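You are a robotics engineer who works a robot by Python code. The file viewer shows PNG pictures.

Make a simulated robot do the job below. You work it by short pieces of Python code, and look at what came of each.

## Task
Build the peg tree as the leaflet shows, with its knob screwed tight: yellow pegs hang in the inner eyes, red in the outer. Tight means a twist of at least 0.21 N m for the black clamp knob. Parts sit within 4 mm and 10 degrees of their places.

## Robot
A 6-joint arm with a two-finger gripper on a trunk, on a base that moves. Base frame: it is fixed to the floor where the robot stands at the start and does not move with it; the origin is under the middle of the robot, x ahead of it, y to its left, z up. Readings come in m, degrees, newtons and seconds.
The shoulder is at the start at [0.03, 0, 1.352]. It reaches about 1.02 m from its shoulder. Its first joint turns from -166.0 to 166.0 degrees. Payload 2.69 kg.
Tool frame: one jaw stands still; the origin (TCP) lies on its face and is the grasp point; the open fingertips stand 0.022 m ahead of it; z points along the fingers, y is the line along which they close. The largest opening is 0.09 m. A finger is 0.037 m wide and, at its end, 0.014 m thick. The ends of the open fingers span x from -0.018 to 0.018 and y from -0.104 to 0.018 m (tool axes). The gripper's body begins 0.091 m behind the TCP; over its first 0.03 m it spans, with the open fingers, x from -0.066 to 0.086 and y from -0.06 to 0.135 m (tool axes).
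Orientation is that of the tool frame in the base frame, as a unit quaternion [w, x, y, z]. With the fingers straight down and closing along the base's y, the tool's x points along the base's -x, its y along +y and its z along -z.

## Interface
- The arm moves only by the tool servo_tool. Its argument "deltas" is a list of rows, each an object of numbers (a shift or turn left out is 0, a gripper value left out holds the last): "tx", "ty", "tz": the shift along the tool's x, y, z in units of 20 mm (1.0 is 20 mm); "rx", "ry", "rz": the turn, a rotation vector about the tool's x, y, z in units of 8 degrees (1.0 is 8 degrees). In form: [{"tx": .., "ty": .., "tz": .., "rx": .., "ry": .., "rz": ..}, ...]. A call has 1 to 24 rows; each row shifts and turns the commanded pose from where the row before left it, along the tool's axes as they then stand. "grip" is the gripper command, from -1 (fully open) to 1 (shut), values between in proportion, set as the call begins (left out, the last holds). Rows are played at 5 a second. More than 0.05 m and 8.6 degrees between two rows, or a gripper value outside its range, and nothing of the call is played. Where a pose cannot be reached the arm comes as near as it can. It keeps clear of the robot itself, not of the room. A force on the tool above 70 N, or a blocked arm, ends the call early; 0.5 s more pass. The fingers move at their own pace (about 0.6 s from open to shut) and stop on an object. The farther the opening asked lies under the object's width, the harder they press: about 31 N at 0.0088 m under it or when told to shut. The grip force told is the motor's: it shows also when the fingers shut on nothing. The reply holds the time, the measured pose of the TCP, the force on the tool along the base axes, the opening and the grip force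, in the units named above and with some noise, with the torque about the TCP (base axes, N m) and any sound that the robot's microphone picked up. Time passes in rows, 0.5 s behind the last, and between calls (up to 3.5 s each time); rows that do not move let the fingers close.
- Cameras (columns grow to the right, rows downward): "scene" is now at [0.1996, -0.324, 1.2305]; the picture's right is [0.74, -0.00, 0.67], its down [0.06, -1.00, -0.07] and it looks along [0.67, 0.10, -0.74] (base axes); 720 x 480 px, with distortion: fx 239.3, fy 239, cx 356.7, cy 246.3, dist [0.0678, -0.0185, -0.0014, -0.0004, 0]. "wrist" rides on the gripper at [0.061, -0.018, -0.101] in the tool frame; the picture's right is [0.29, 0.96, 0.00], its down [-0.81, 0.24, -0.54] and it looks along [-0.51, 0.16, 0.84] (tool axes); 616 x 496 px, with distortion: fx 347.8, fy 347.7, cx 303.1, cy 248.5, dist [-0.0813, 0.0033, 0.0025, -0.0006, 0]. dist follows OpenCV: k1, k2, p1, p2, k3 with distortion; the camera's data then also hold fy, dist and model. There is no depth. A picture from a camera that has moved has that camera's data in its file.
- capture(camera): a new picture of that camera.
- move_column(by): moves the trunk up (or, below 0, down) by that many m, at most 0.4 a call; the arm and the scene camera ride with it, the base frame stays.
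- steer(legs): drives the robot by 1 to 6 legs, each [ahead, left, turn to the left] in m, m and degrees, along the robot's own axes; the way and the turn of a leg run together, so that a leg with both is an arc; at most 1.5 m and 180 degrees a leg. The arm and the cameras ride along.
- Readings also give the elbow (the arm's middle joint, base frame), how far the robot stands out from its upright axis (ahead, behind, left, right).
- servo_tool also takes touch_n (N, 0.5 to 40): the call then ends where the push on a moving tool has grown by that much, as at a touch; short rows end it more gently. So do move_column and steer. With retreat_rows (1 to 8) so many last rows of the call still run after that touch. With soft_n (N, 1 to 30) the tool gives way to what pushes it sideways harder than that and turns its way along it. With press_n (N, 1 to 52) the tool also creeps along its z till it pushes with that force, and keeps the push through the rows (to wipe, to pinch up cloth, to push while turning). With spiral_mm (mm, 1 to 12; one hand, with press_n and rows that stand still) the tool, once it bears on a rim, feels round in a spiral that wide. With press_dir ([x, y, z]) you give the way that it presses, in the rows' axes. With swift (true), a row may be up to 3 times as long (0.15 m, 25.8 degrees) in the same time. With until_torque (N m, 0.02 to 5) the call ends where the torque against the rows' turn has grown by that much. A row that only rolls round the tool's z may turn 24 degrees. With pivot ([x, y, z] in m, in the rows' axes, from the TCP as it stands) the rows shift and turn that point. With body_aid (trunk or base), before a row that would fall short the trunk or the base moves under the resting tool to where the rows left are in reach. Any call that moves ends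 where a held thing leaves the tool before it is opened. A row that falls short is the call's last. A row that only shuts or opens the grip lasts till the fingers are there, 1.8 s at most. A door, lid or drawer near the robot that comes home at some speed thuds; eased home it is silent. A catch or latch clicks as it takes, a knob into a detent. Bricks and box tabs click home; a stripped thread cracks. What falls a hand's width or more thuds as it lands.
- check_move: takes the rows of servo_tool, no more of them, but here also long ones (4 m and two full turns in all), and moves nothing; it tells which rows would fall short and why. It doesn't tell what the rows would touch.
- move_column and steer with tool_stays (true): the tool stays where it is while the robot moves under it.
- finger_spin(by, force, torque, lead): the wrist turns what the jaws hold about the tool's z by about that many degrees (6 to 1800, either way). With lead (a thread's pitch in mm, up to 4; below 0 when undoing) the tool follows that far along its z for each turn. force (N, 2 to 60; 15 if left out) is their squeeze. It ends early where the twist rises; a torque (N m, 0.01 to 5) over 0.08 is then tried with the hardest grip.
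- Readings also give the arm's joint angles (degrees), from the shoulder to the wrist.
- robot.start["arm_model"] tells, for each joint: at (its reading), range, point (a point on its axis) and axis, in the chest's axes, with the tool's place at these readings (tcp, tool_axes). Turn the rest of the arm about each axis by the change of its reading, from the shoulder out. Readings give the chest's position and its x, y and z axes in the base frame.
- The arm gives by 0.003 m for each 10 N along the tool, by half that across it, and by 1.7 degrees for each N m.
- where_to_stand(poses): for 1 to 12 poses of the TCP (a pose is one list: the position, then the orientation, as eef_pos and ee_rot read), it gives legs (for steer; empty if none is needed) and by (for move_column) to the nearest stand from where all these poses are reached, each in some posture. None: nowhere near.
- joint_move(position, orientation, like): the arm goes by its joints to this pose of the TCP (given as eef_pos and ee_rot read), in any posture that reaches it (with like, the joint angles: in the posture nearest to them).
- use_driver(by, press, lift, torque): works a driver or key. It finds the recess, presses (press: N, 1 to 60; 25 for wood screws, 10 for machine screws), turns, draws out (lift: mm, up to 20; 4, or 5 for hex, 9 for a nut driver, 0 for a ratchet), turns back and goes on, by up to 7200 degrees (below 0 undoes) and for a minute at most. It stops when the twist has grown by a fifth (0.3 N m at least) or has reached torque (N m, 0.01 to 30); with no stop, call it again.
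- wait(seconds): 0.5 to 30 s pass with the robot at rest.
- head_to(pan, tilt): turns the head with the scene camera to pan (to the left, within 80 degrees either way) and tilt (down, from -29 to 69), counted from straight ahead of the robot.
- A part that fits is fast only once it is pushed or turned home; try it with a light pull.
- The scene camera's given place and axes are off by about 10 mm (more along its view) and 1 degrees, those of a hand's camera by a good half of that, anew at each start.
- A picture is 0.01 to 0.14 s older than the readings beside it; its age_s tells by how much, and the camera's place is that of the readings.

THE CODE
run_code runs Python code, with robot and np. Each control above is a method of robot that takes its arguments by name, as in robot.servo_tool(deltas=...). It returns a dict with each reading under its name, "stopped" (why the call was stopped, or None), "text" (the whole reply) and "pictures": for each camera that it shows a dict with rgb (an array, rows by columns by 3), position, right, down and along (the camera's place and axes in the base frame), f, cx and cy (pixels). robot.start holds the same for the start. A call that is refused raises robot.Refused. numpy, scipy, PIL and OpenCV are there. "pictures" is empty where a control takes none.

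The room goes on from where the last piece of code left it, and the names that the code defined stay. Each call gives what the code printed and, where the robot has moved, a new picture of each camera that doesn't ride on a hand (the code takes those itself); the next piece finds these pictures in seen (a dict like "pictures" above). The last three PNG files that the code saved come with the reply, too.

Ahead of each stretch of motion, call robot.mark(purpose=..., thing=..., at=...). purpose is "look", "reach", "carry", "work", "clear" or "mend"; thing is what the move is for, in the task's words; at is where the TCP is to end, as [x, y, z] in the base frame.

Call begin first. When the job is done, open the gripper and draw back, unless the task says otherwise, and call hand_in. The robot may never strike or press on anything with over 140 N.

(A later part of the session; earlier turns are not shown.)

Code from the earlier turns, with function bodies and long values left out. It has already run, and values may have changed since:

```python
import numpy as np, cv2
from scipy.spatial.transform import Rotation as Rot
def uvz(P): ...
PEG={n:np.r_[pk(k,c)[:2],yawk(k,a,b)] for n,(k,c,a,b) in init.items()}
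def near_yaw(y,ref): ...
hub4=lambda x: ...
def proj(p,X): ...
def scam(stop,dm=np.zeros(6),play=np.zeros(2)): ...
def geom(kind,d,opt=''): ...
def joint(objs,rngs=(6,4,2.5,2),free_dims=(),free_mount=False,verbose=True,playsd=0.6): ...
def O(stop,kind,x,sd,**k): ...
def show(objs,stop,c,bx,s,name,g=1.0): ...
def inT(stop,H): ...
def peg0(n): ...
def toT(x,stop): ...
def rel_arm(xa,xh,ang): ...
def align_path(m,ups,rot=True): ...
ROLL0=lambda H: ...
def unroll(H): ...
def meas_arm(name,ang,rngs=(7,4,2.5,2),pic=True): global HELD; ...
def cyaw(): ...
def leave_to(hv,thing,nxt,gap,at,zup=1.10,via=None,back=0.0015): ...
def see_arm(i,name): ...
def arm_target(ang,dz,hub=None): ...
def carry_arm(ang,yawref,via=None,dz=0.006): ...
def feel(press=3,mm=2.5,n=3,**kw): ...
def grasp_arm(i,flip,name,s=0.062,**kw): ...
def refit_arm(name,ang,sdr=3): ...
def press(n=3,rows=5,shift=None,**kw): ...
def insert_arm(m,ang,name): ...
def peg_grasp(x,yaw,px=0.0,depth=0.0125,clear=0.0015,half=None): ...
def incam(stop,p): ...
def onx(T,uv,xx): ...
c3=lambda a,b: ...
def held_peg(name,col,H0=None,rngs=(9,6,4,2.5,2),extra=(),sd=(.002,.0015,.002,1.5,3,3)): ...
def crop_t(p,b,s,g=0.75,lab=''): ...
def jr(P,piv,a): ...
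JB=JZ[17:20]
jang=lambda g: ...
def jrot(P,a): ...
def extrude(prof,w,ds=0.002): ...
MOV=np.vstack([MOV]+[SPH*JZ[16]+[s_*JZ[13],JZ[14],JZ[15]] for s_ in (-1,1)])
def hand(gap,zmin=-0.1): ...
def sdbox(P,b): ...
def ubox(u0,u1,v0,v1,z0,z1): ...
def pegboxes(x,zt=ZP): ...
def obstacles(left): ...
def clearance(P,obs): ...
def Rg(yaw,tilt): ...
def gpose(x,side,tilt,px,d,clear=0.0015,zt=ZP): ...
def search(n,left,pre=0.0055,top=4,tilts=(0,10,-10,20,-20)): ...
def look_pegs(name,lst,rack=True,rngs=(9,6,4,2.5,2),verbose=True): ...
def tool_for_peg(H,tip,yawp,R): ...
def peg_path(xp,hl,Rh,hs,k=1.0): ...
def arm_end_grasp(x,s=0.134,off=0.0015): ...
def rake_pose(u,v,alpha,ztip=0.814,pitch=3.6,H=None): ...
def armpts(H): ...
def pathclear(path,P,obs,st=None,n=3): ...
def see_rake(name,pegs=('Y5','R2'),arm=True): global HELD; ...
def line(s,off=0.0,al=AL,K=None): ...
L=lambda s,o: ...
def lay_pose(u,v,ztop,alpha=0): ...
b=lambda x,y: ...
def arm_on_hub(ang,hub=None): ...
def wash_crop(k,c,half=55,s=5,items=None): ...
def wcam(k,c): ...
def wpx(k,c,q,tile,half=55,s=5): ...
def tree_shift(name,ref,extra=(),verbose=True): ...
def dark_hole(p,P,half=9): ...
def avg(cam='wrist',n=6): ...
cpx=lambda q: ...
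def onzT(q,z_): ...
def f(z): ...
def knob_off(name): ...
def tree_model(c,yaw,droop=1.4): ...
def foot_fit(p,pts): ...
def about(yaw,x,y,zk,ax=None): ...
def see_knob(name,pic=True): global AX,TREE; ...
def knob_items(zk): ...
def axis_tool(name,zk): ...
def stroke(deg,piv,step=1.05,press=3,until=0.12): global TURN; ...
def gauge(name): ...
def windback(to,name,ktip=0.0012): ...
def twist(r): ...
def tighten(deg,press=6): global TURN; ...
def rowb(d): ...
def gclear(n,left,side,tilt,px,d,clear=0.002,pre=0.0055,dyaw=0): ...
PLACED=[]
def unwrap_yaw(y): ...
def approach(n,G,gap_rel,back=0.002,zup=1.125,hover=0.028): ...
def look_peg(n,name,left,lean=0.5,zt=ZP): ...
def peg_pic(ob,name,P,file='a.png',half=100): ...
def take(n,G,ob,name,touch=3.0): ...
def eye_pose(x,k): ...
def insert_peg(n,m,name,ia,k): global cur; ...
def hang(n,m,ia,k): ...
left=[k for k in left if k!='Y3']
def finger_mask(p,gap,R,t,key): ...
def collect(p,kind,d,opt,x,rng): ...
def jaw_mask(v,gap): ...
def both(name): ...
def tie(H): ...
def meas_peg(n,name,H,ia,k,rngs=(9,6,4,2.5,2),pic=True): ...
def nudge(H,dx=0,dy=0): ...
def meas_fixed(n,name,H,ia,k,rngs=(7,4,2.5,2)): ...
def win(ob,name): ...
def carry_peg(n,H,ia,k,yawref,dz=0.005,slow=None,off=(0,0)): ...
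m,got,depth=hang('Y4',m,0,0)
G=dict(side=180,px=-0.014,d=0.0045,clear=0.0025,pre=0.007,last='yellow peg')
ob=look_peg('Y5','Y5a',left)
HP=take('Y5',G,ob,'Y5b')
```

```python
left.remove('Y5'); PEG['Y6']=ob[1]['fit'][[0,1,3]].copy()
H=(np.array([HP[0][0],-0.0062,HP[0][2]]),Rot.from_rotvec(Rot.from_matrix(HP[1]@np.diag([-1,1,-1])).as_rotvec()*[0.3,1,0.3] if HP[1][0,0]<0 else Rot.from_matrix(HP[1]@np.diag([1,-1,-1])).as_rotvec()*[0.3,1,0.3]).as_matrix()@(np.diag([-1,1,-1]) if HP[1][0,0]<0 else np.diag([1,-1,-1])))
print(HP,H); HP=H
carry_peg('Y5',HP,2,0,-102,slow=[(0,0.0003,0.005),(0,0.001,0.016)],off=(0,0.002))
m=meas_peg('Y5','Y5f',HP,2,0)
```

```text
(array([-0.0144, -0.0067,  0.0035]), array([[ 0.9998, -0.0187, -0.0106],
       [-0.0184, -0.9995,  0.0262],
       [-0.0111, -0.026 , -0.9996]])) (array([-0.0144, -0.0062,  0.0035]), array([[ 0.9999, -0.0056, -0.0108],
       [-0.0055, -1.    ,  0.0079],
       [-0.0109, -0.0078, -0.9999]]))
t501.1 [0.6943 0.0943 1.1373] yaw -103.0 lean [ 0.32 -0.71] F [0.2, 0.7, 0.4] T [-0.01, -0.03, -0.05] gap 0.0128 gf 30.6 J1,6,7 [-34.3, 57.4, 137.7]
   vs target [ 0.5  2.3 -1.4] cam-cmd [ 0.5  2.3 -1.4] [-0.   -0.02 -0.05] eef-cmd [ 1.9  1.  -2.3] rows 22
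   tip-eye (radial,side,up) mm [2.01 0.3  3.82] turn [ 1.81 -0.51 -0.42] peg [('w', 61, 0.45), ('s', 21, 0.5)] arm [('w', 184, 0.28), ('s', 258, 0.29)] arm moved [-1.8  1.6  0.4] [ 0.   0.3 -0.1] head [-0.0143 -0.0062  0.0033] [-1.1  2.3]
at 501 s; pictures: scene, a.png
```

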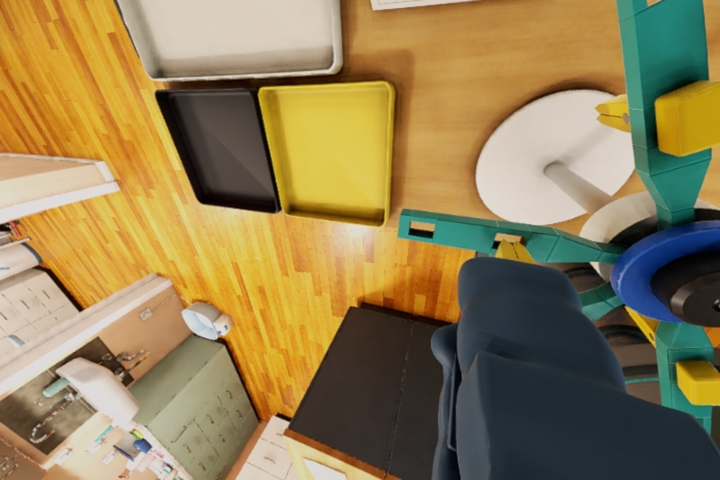

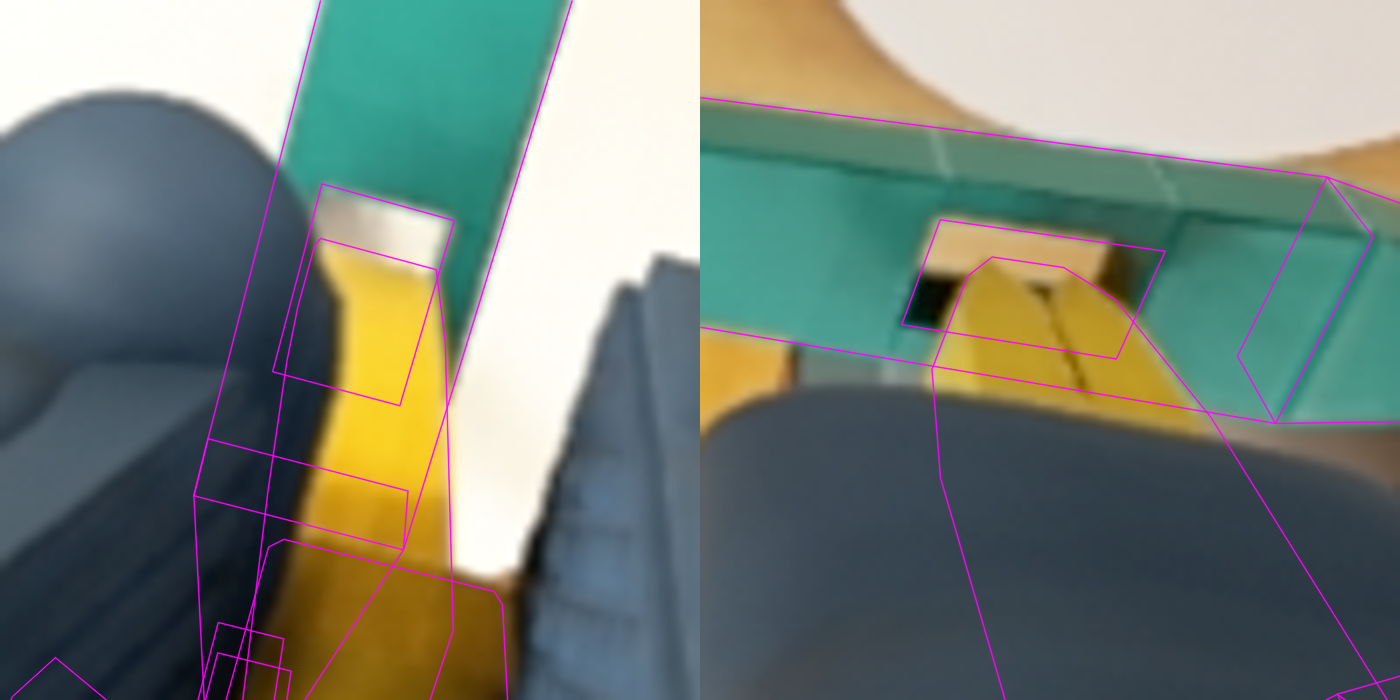

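```python
m,got,depth=hang('Y5',m,2,0)
print(gclear('Y6',left,270,0,-0.010,0.0045,0.0025,0.007), gclear('Y6',left,270,0,-0.008,0.0045,0.0025,0.007), uvz(np.r_[PEG['Y6'][:2],0]),PEG['Y6'])
search('Y6',left);
```

```text
t504.7 [0.693  0.0917 1.0758] yaw -102.7 lean [ 1.37 -1.5 ] F [-0.7, 0.5, -0.4] T [0.0, 0.01, 0.0] gap 0.0128 gf 30.8 J1,6,7 [-34.8, 49.4, 139.2]
   vs target [ 0.6 -1.5  0.5] cam-cmd [ 1.   0.2 -0.5] [-0.18  0.09 -0.  ] eef-cmd [ 1.8  0.9 -0.3] rows 16
   in by mm 57.7 of 58.3
{'plate': 3.7} {'plate': 2.0, 'wallb': 8.4} [0.1236 0.0614 0.    ] [ 0.7705 -0.4932 -5.299 ]
   Y6 yaw 85 side,tilt,px,d (90, 0, 0.008, 0.005) {'plate': np.float64(4.8), 'wallb': np.float64(6.4)}
   Y6 yaw -95 side,tilt,px,d (270, 0, -0.011, 0.005) {'plate': np.float64(4.5)}
   Y6 yaw -5 side,tilt,px,d (0, 0, 0, 0.0035) {'plate': np.float64(-3.8), 'wallb': np.float64(-2.8)}
   Y6 yaw 175 side,tilt,px,d (180, 0, 0, 0.005) {'plate': np.float64(-5.1), 'wallb': np.float64(-3.2)}
at 505 s; pictures: scene
```

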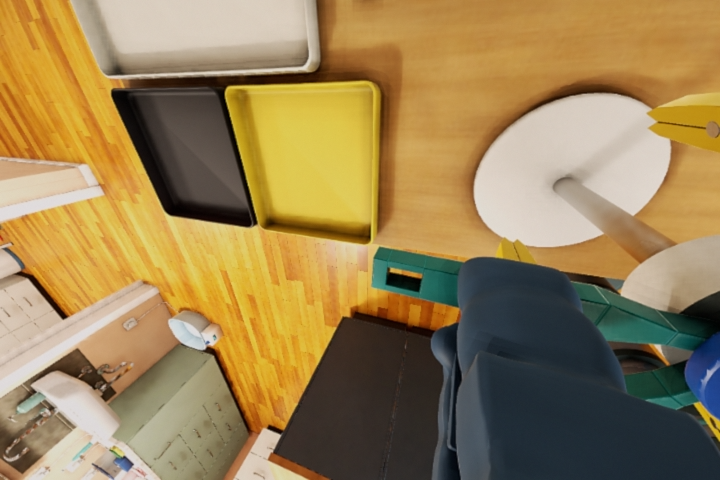

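```python
PLACED.append(('Y5',2,0))
Mv=jrot(MOV,jang(0.023)); b_=Mv[Mv[:,2]>0.003]; print(b_.min(0),b_.max(0),JB)
G=dict(side=270,px=-0.0095,d=0.0055,clear=0.0025,pre=0.007,last='yellow peg')
approach('Y6',G,gap_rel=0.0206,hover=0.028)
ob=look_peg('Y6','Y6a',left); peg_pic(ob,'Y6a',ob[0]['fit'][:3],'a.png',120)
```

```text
[-0.0227 -0.0492  0.003 ] [ 0.0228 -0.0229  0.0173] [-0.0064  0.0009  0.0085]
t506.5 [0.6958 0.0751 1.1241] yaw -102.7 lean [-0.03 -0.03] F [-0.5, 0.7, 0.0] T [-0.04, 0.03, 0.02] gap 0.0206 gf 0.0 J1,6,7 [-32.4, 55.0, 135.1]
   vs target [-0.6 -0.1 -0.1] cam-cmd [-0.6 -0.1 -0.1] [-0.03  0.03 -0.2 ] eef-cmd [ 1.5 -1.8  0.6] rows 4
t511.2 [ 0.7838 -0.4852  0.9194] yaw -95.5 lean [ 0.19 -0.02] F [-0.6, -0.2, -0.3] T [0.0, -0.02, 0.01] gap 0.0294 gf 0.0 J1,6,7 [23.7, 39.4, 71.6]
   vs target [-1.1 -0.2  0.9] cam-cmd [-0.6 -0.1  0.9] [-0.02 -0.2  -0.16] eef-cmd [ 0.8 -1.9  2.5] rows 18
   Y6 [0.1239 0.0605 0.8873] [-5.5 -0.3 -0.2] tool [-0.0089 -0.0135  0.032 ] [('w', 82, 0.62), ('s', 29, 0.16)]
   R2 [ 0.1293 -0.1237  0.8871] [ 0.3  0.  -0.1] tool [ 0.0115 -0.1967  0.0316] [('s', 46, 0.24)]
   R3 [ 0.0564 -0.144   0.887 ] [99.1  0.   0. ] tool [-0.0596 -0.2228  0.0316] []
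   R1 [ 0.127  -0.1617  0.8865] [52.6  0.1 -0.2] tool [ 0.0121 -0.2347  0.0321] [('s', 75, 0.32)]
   rack [-0.0001 -0.0008  0.8764] [79.7 -0.1 -0.1] tool [-0.1275 -0.0846  0.0427] [('w', 290, 0.29), ('s', 41, 0.29)]
at 511 s; pictures: scene, a.png
```

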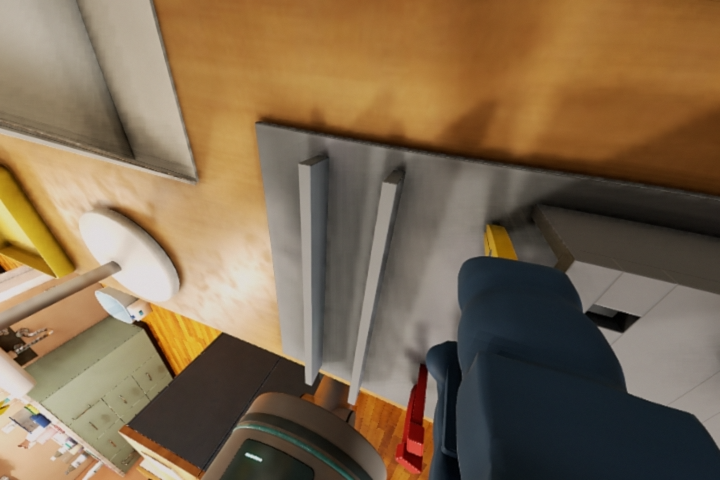

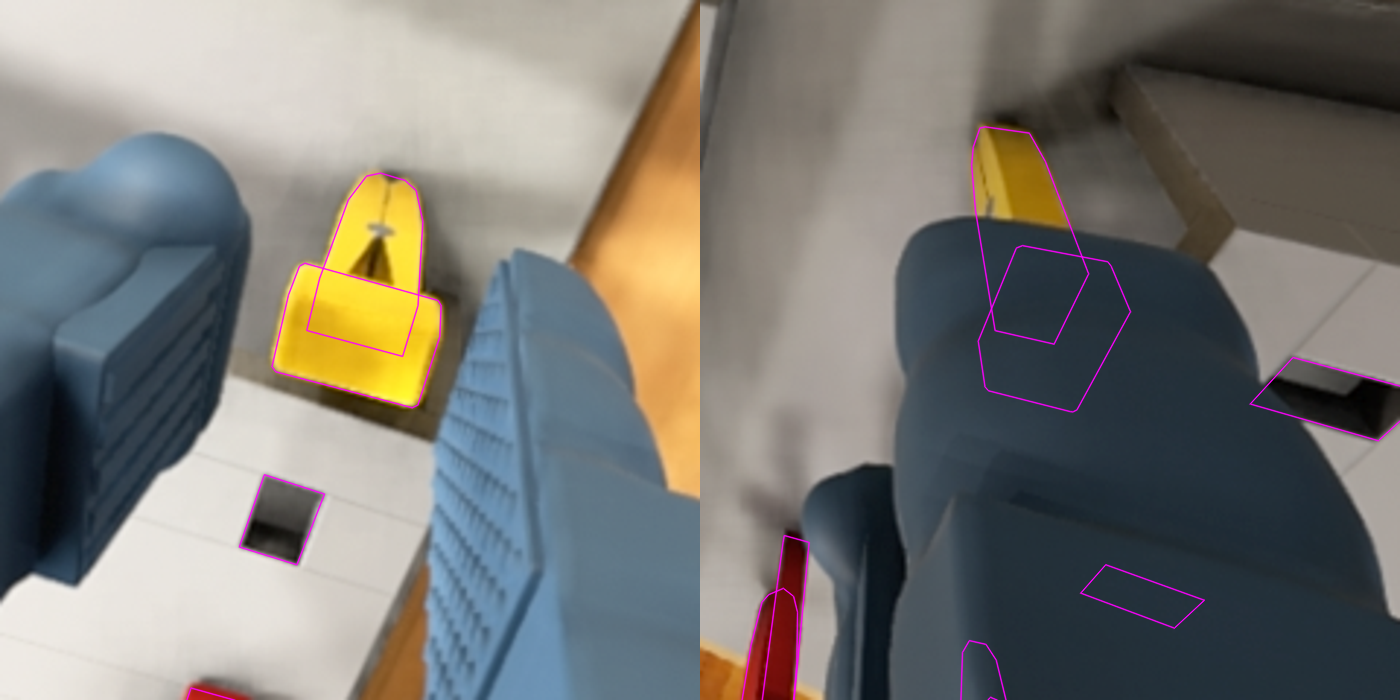

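```python
print(gclear('Y6',left,270,0,-0.0095,0.0055,0.0025,0.007))
HP=take('Y6',G,ob,'Y6b')
```

```text
{'plate': 2.8}
t512.8 [ 0.7852 -0.4848  0.8908] yaw -95.4 lean [-0.38  0.12] F [-0.3, 0.8, -0.6] T [-0.02, 0.02, 0.0] gap 0.0294 gf 0.1 J1,6,7 [23.6, 37.9, 71.8]
   vs target [ 1.2 -0.2 -0. ] cam-cmd [ 0.7 -0.3  0.6] [ 0.12  0.29 -0.1 ] eef-cmd [ 0.2 -0.5  1.6] rows 6
t513.4 [ 0.7842 -0.4842  0.8915] yaw -95.5 lean [0.1  0.11] F [-0.7, 0.7, -0.4] T [0.02, -0.02, 0.04] gap 0.0231 gf 30.9 J1,6,7 [23.7, 37.3, 71.5]
    ['mean force: [-0.17, -0.3, 0.1]']
   head in tool [-0.0099 -0.0116  0.002 ] tip [-0.0102 -0.0133  0.0809] lean [0.21 1.26] yaw 88.67 [('w', 94, 0.39), ('s', 17, 0.53)]
at 513 s; pictures: scene, b.png
```

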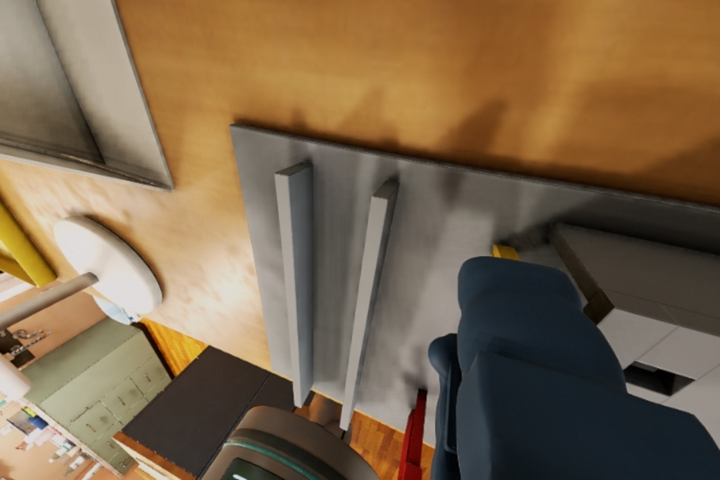

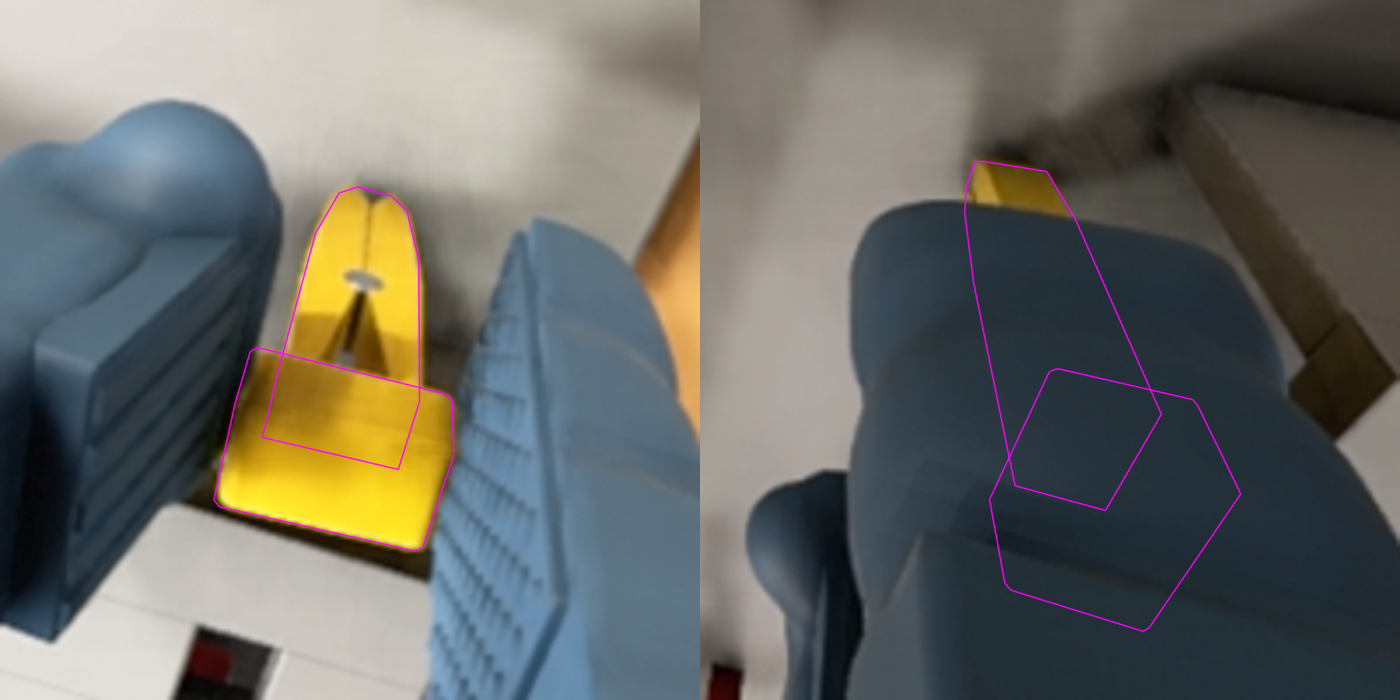

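```python
left.remove('Y6')
carry_peg('Y6',HP,5,0,-12,slow=[(0,0.0003,0.006)],off=(0,0.002))
m=meas_peg('Y6','Y6f',HP,5,0)
```

```text
t518.1 [ 0.643  -0.0638  1.1385] yaw -13.2 lean [-0.27  1.34] F [-0.3, 0.4, 0.1] T [0.0, -0.04, 0.01] gap 0.0231 gf 30.7 J1,6,7 [-20.7, 48.0, 32.6]
   vs target [ 0.4 -0.4  1. ] cam-cmd [ 0.4 -0.4  1. ] [ 0.07  0.36 -0.2 ] eef-cmd [ 1.8 -1.3  0.6] rows 18
   tip-eye (radial,side,up) mm [0.94 1.63 5.3 ] turn [-0.07 -0.12 -0.54] peg [('w', 91, 0.53), ('s', 15, 1.23)] arm [('w', 187, 0.22), ('s', 115, 0.25)] arm moved [-1.2  1.   0.1] [-0.  -0.   0.1] head [-0.0098 -0.0114  0.0024] [0.5 1.4]
at 518 s; pictures: scene, a.png
```

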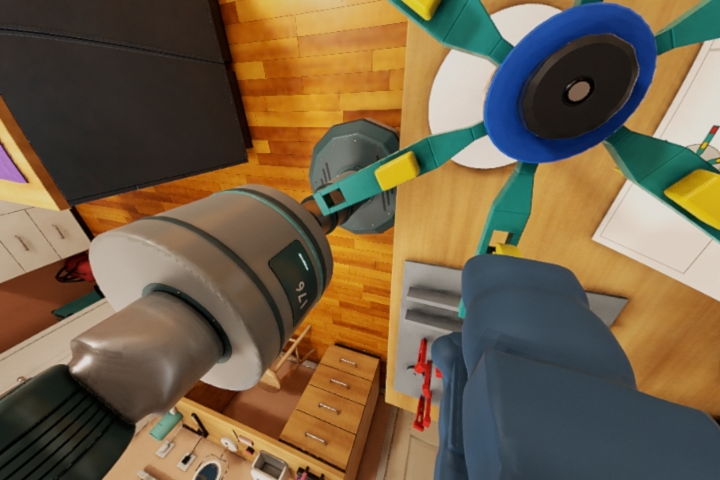

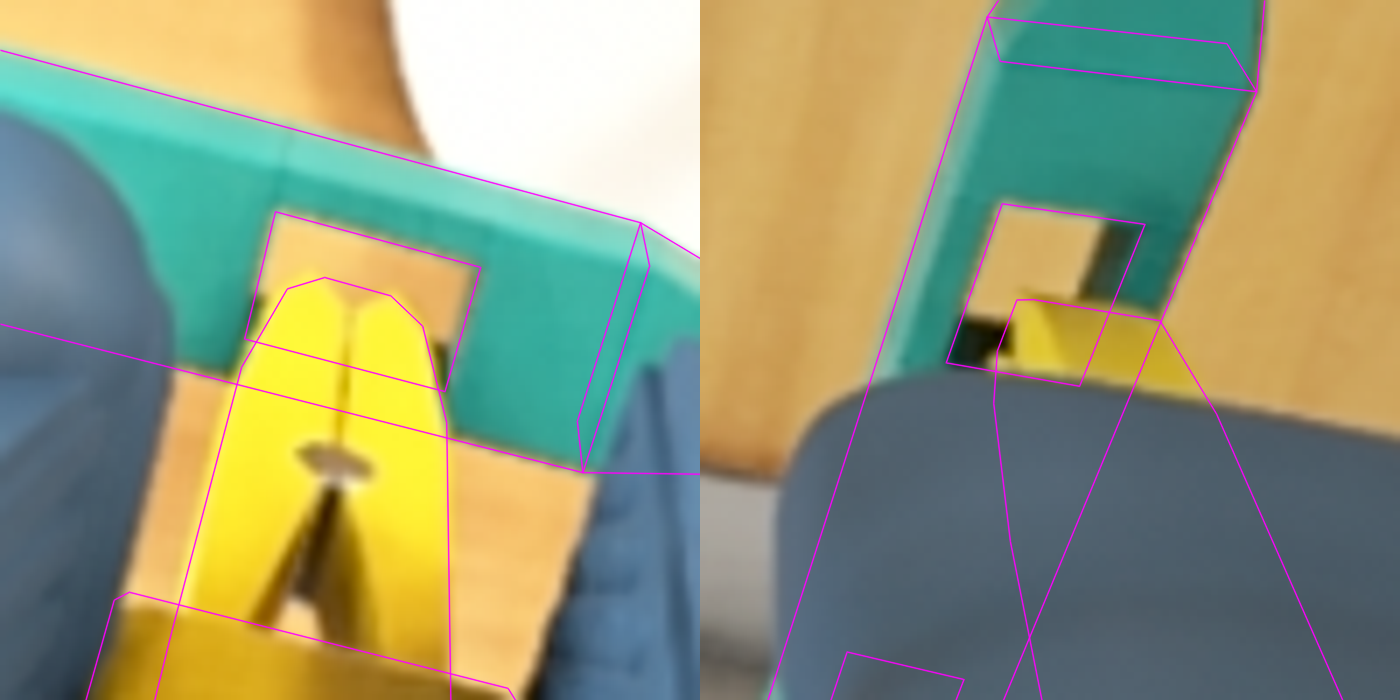

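```python
m,got,depth=hang('Y6',m,5,0)
for n in ('R1','R2','R3','R4','R5'): search(n,left)
```

```text
t518.5 [ 0.6422 -0.0647  1.1359] yaw -12.7 lean [0.25 1.16] F [-0.9, -0.4, -0.7] T [0.01, 0.0, 0.02] gap 0.0231 gf 30.5 J1,6,7 [-21.0, 47.1, 32.7]
   vs target [ 0.3 -1.6 -0.3] cam-cmd [ 0.7 -2.   0.4] [-0.19 -0.16 -0.08] eef-cmd [ 1.3 -1.6  0.2] rows 2
   tip-eye (radial,side,up) mm [ 1.02 -0.    2.58] turn [ 0.36 -0.38 -0.12] peg [('w', 93, 0.51), ('s', 15, 0.97)] arm [('w', 180, 0.2), ('s', 113, 0.19)] arm moved [ 0.5 -0.5  0. ] [-0.  -0.   0.1] head [-0.01   -0.0112  0.0027] [0.4 1.6]
t521.9 [ 0.6407 -0.062   1.0748] yaw -12.8 lean [-0.3   1.09] F [0.4, -2.5, 0.3] T [-0.03, -0.01, -0.02] gap 0.0231 gf 31.0 J1,6,7 [-21.1, 39.0, 32.4]
   vs target [-1.9  2.2 -0.9] cam-cmd [-1.5  0.7 -0.7] [-0.55  0.23 -0.19] eef-cmd [-0.7  0.4 -1.7] rows 15
   in by mm 58.5 of 57.7
   R1 yaw -37 side,tilt,px,d (270, 0, -0.004, 0.005) {'R2': np.float64(7.2)}
   R1 yaw 143 side,tilt,px,d (90, 0, 0.004, 0.005) {'R2': np.float64(4.8)}
   R1 yaw -127 side,tilt,px,d (180, 0, 0.011, 0.005) {'R2': np.float64(5.9)}
   R1 yaw 53 side,tilt,px,d (0, 0, -0.011, 0.005) {'R2': np.float64(1.8)}
   R2 yaw 1 side,tilt,px,d (0, 0, 0, 0.005) {}
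   R2 yaw -179 side,tilt,px,d (180, 0, 0, 0.005) {}
   R2 yaw 91 side,tilt,px,d (90, 0, -0.004, 0.005) {'plate': np.float64(5.3), 'wallf': np.float64(5.3), 'R1': np.float64(0.8)}
   R2 yaw -89 side,tilt,px,d (270, 0, 0, 0.005) {'R1': np.float64(-5.0)}
   R3 yaw 99 side,tilt,px,d (0, 0, 0, 0.005) {}
   R3 yaw -171 side,tilt,px,d (90, 0, 0, 0.005) {}
   R3 yaw -81 side,tilt,px,d (180, 0, 0, 0.005) {}
   R3 yaw 9 side,tilt,px,d (270, 0, 0, 0.005) {}
   R4 yaw 77 side,tilt,px,d (0, 0, 0.004, 0.005) {}
   R4 yaw -103 side,tilt,px,d (180, 0, -0.008, 0.005) {}
   R4 yaw 167 side,tilt,px,d (90, 0, -0.011, 0.005) {'R5': np.float64(-1.8)}
   R4 yaw -13 side,tilt,px,d (270, 0, 0, 0.005) {'R5': np.float64(-6.0)}
   R5 yaw 63 side,tilt,px,d (90, 0, 0, 0.005) {'R4': np.float64(6.4)}
   R5 yaw -117 side,tilt,px,d (270, 0, 0, 0.005) {'R4': np.float64(5.5)}
   R5 yaw -27 side,tilt,px,d (0, 0, 0, 0.005) {'R4': np.float64(-1.0)}
   R5 yaw 153 side,tilt,px,d (180, 0, -0.004, 0.005) {'R4': np.float64(-5.4)}
at 522 s; pictures: scene, a.png
```

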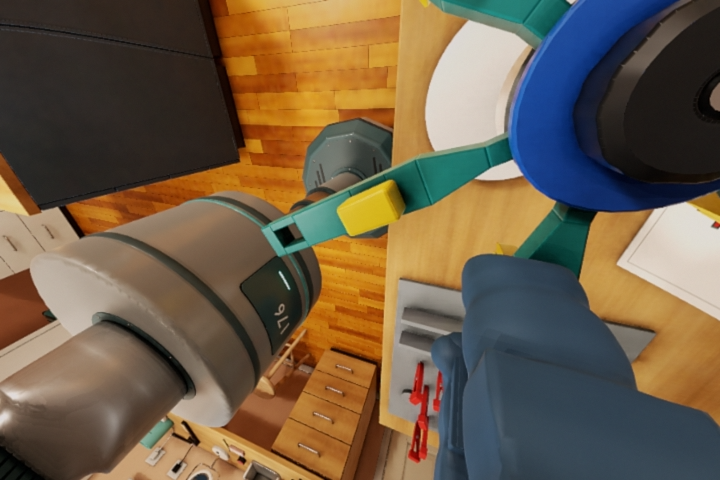

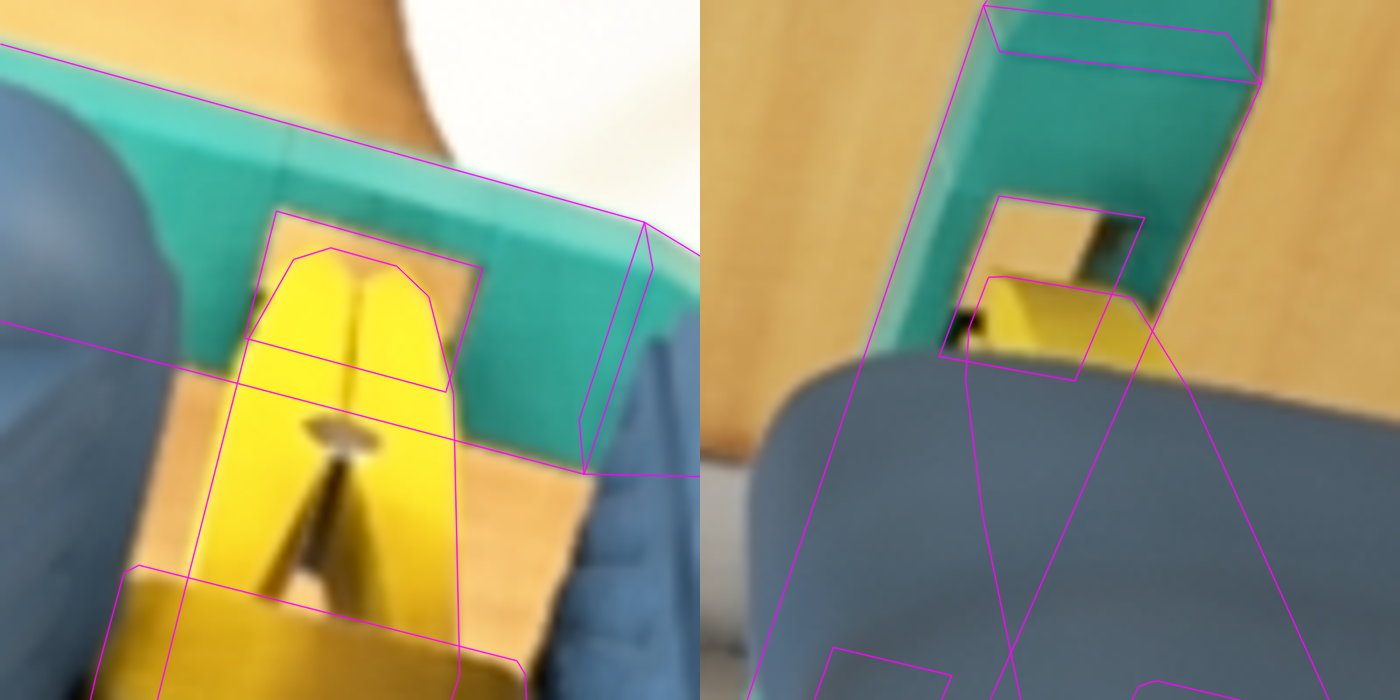

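```python
PLACED.append(('Y6',5,0))
G=dict(side=0,px=0.0,d=0.0045,clear=0.0025,pre=0.007,last='yellow peg')
print(gclear('R2',left,0,0,0.0,0.0045,0.0025,0.007))
approach('R2',G,gap_rel=0.030,back=0.003,hover=0.028)
ob=look_peg('R2','R2a',left); peg_pic(ob,'R2a',ob[0]['fit'][:3],'a.png',120)
```

```text
{}
t523.5 [ 0.6402 -0.0756  1.1239] yaw -11.7 lean [-0.04 -0.18] F [0.7, -0.5, 0.1] T [-0.02, 0.04, 0.0] gap 0.0294 gf 0.1 J1,6,7 [-20.4, 46.0, 32.2]
   vs target [ 0.  -0.5  0.3] cam-cmd [ 0.  -0.5  0.3] [-0.18  0.04  0.25] eef-cmd [ 1.  -0.2 -0.6] rows 4
t527.3 [ 0.5895 -0.4471  0.9144] yaw 1.0 lean [ 0.04 -0.04] F [-0.7, 0.7, 0.3] T [-0.01, -0.02, 0.01] gap 0.0208 gf 0.0 J1,6,7 [29.4, 15.6, -30.7]
   vs target [ 0.  -0.1 -2.5] cam-cmd [-0.2  0.2 -2.8] [-0.01 -0.04  0.12] eef-cmd [ 1.1 -0.2 -2.7] rows 13
   R2 [ 0.1281 -0.1232  0.8866] [0.3 0.1 0.1] tool [ 0.0002 -0.0092  0.0279] [('w', 78, 0.12), ('s', 34, 0.29)]
   R1 [ 0.1257 -0.1648  0.887 ] [52.2 -0.  -0. ] tool [ 0.0415 -0.0035  0.0274] [('w', 74, 0.43), ('s', 79, 0.19)]
   R3 [ 0.056  -0.1454  0.8869] [99.4 -0.2 -0. ] tool [ 0.0359 -0.0756  0.0275] [('w', 103, 0.25), ('s', 77, 0.34)]
   R4 [-0.0589 -0.1329  0.8869] [77.3  0.   0. ] tool [ 0.0457 -0.1908  0.0276] [('s', 63, 0.13)]
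   rack [-0.0006 -0.0007  0.8772] [79.9  0.  -0.1] tool [-0.0952 -0.1591  0.0374] [('w', 47, 0.11)]
at 527 s; pictures: scene, a.png
```

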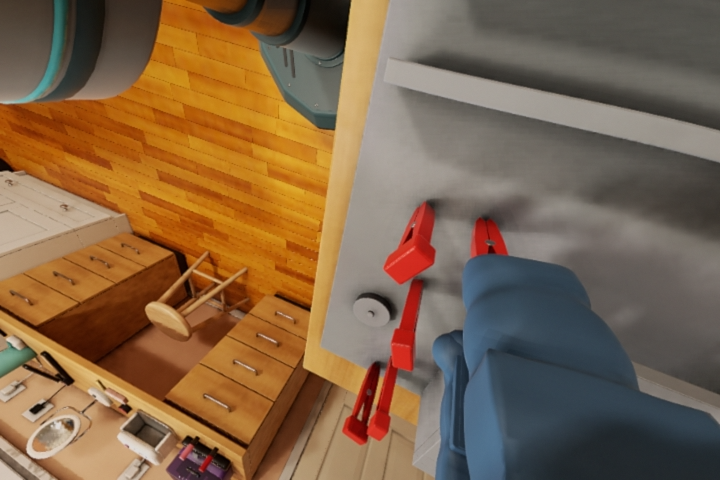

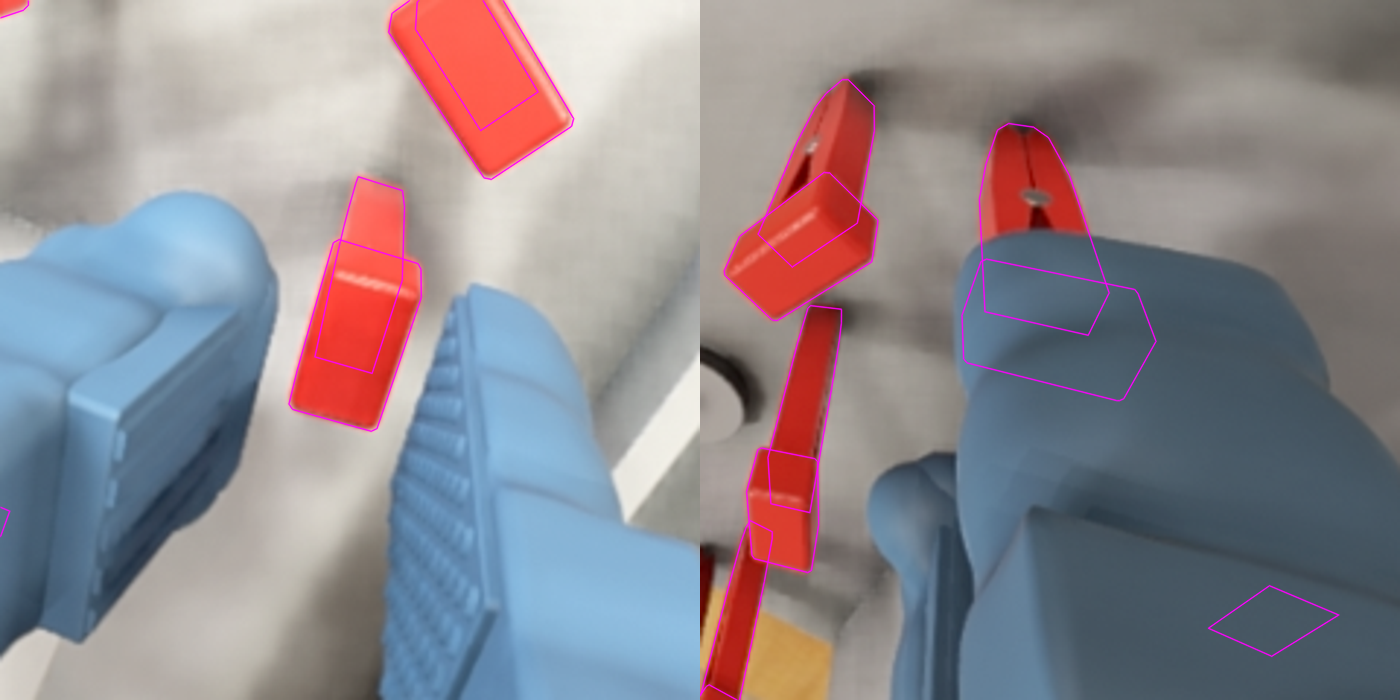

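```python
for o in ob[1:4]: PEG[o['name']]=o['fit'][[0,1,3]].copy()
HP=take('R2',G,ob,'R2b')
if HP is not None and abs(HP[0][2]-0.002)<0.003:
    left.remove('R2'); carry_peg('R2',HP,1,1,17)
    m=meas_peg('R2','R2f',HP,1,1)
```

```text
t528.9 [ 0.5891 -0.4484  0.89  ] yaw 0.2 lean [0.03 0.04] F [-0.2, 0.4, -0.2] T [0.01, -0.03, -0.03] gap 0.0208 gf 0.1 J1,6,7 [29.6, 13.1, -30.3]
   vs target [-0.4 -0.8  1.5] cam-cmd [-0.5 -0.7 -0.5] [ 0.04 -0.05 -0.01] eef-cmd [ 0.6 -0.7 -0.5] rows 6
t529.7 [ 0.5889 -0.4481  0.8895] yaw 0.2 lean [-0.04  0.09] F [-0.1, -0.1, 0.1] T [-0.01, -0.02, 0.0] gap 0.0127 gf 30.8 J1,6,7 [29.6, 13.1, -30.3]
    ['mean force: [0.24, -0.24, 0.08]']
   head in tool [-0.0002 -0.0062  0.0019] tip [-0.0002 -0.0106  0.0808] lean [0.02 3.2 ] yaw 0.03 [('w', 66, 0.11), ('s', 18, 0.66)]
t534.8 [0.7939 0.0489 1.1377] yaw 17.6 lean [-0.9   2.93] F [-0.6, 0.5, -0.2] T [-0.02, 0.02, 0.03] gap 0.0127 gf 30.9 J1,6,7 [-24.7, 63.1, 5.6]
   vs target [1.  1.9 0.1] cam-cmd [1.  1.9 0.1] [-0.11 -0.08  0.18] eef-cmd [ 0.6 -0.2 -0.1] rows 20
   tip-eye (radial,side,up) mm [2.08 0.06 4.83] turn [ 0.42 -0.11  0.04] peg [('w', 62, 0.26), ('s', 20, 0.93)] arm [('w', 135, 0.7), ('s', 156, 0.21)] arm moved [-0.8  1.6  0. ] [ 0.1 -0.   0.3] head [-0.0003 -0.0063  0.0021] [0.1 2.6]
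at 535 s; pictures: scene, b.png, a.png
```

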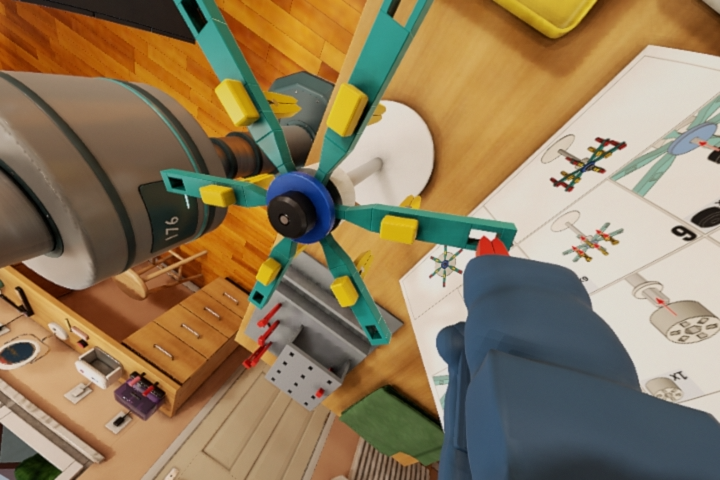

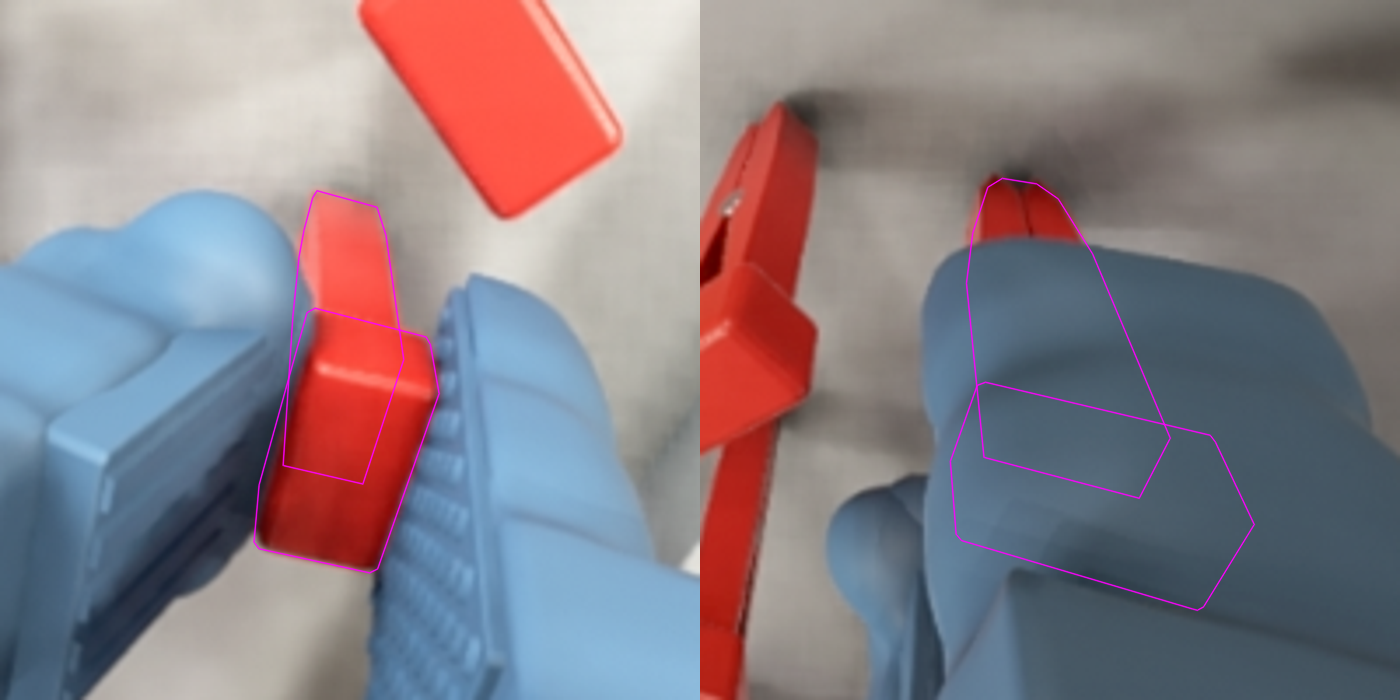

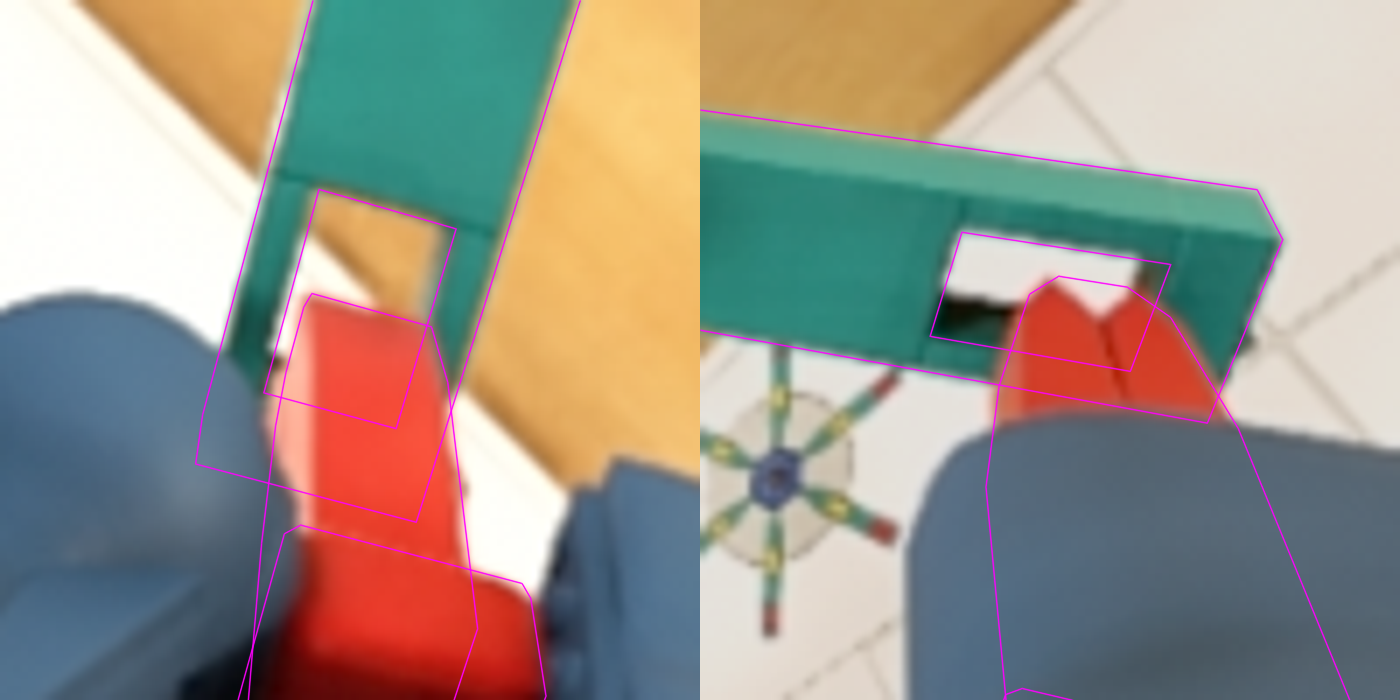

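```python
m,got,depth=hang('R2',m,1,1)
if got>depth-0.002:
    PLACED.append(('R2',1,1))
    G=dict(side=0,px=0.0,d=0.0045,clear=0.0025,pre=0.007,last='red peg')
    print(gclear('R1',left,0,0,0.0,0.0045,0.0025,0.007))
    approach('R1',G,gap_rel=0.0206,hover=0.028)
    ob=look_peg('R1','R1a',left); peg_pic(ob,'R1a',ob[0]['fit'][:3],'a.png',120)
```

```text
t538.4 [0.7909 0.0483 1.0748] yaw 17.5 lean [-0.89  2.91] F [-0.3, -0.3, 0.4] T [-0.02, 0.02, -0.01] gap 0.0127 gf 31.2 J1,6,7 [-24.8, 55.8, 5.1]
   vs target [-1.  -0.4 -0.9] cam-cmd [-0.3  1.1 -0.9] [ 0.19 -0.06  0.1 ] eef-cmd [ 0.7 -0.5 -1.1] rows 16
   in by mm 58.1 of 57.1
{}
t544.0 [ 0.5406 -0.446   0.9168] yaw 52.0 lean [-0.08  0.12] F [-0.2, -0.4, 0.4] T [-0.02, 0.01, 0.0] gap 0.0208 gf 0.1 J1,6,7 [33.0, 11.2, -85.7]
   vs target [-0.6 -0.  -0.2] cam-cmd [-0.6 -0.  -0.2] [ 0.12  0.08 -0.21] eef-cmd [-0.8 -0.6 -0.1] rows 21
   R1 [ 0.126  -0.1642  0.8871] [52.3  0.1  0.1] tool [-0.001  -0.0097  0.0297] [('w', 77, 0.2), ('s', 35, 0.18)]
   R3 [ 0.0562 -0.1451  0.8873] [99.3 -0.4  0. ] tool [ 0.0518 -0.0592  0.0293] [('w', 65, 0.23), ('s', 78, 0.12)]
   R4 [-0.0589 -0.1323  0.8872] [77.6  0.   0.1] tool [ 0.1476 -0.1243  0.0292] [('s', 68, 0.12)]
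   R5 [-0.0908 -0.1482  0.8871] [-27.8   0.1  -0.1] tool [ 0.1832 -0.1252  0.0293] [('s', 69, 0.21)]
   rack [-0.0004 -0.0008  0.8777] [79.7  0.   0.1] tool [ 0.0344 -0.2132  0.0385] [('w', 52, 0.38), ('s', 415, 0.26)]
at 544 s; pictures: scene, a.png
```

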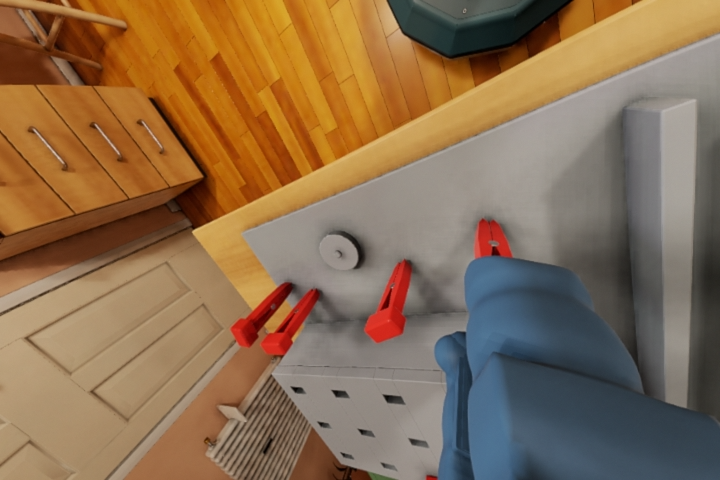

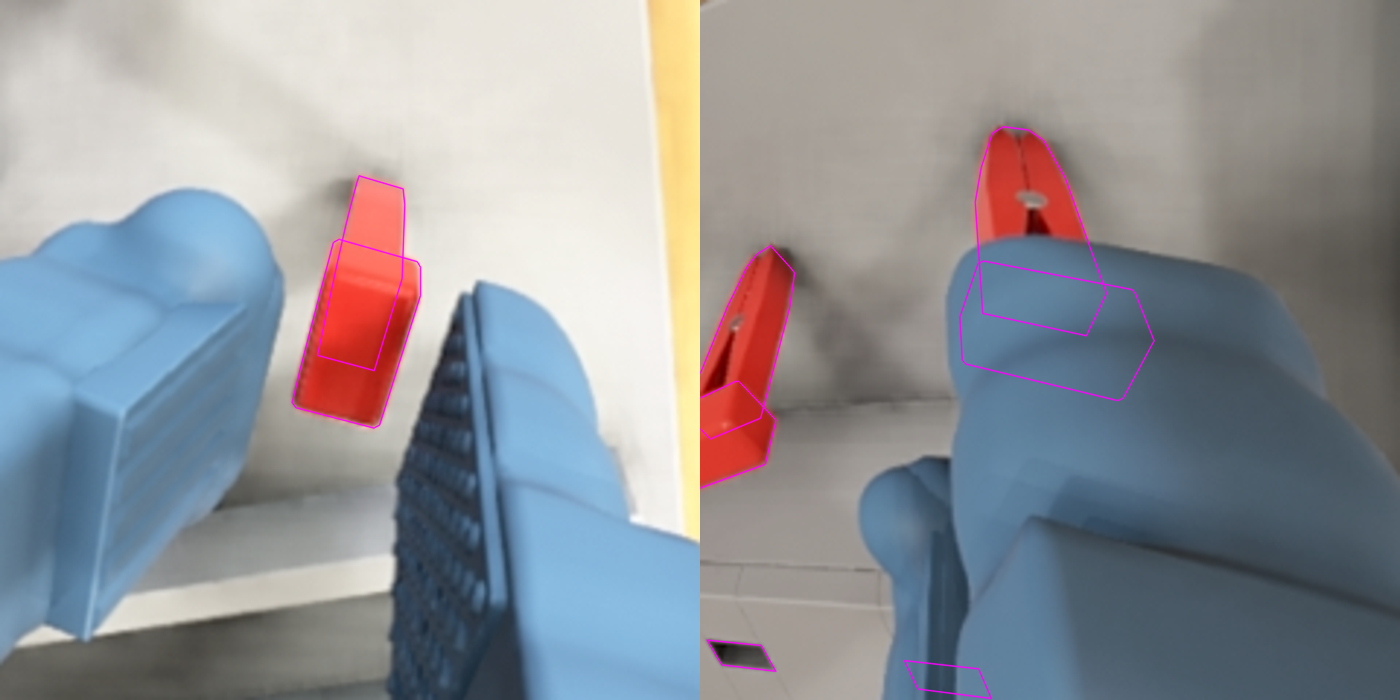

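```python
for o in ob[1:4]: PEG[o['name']]=o['fit'][[0,1,3]].copy()
HP=take('R1',G,ob,'R1b')
if HP is not None and abs(HP[0][2]-0.002)<0.003:
    left.remove('R1'); carry_peg('R1',HP,2,1,77)
    m=meas_peg('R1','R1f',HP,2,1)
```

```text
t545.6 [ 0.5426 -0.4444  0.8879] yaw 52.5 lean [ 0.14 -0.08] F [0.1, -0.8, 0.7] T [0.0, 0.01, -0.05] gap 0.0208 gf 0.0 J1,6,7 [32.7, 7.5, -86.0]
   vs target [ 0.8  1.4 -1.2] cam-cmd [ 0.3  1.4 -1.3] [-0.03 -0.1   0.07] eef-cmd [ 1.7 -0.7 -0.8] rows 6
t546.4 [ 0.5425 -0.4445  0.8878] yaw 52.5 lean [ 0.08 -0.03] F [0.2, 0.5, 0.0] T [0.01, 0.0, -0.02] gap 0.0127 gf 30.7 J1,6,7 [32.7, 7.6, -86.1]
    ['mean force: [0.17, 0.06, 0.04]']
   head in tool [ 0.001  -0.0059  0.0019] tip [ 0.0014 -0.0086  0.0809] lean [-0.28  2.01] yaw 0.06 [('w', 69, 0.34), ('s', 24, 0.5)]
t551.9 [0.6899 0.1345 1.1371] yaw 77.3 lean [-1.84  0.61] F [1.4, 0.3, -0.4] T [0.02, 0.03, 0.02] gap 0.0127 gf 31.1 J1,6,7 [-37.0, 60.8, -41.4]
   vs target [-1.   0.3 -0.5] cam-cmd [-1.   0.3 -0.5] [-0.1  -0.06  0.  ] eef-cmd [-0.3  0.7  0.5] rows 22
   tip-eye (radial,side,up) mm [ 0.39 -1.57  5.73] turn [ 0.01  0.28 -0.13] peg [('w', 52, 0.25), ('s', 22, 0.39)] arm [('w', 135, 0.59), ('s', 164, 0.17)] arm moved [-2.5 -0.1 -1. ] [ 0.1 -0.1  0.2] head [ 0.001  -0.0059  0.0017] [-0.5  1.9]
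at 552 s; pictures: scene, b.png, a.png
```

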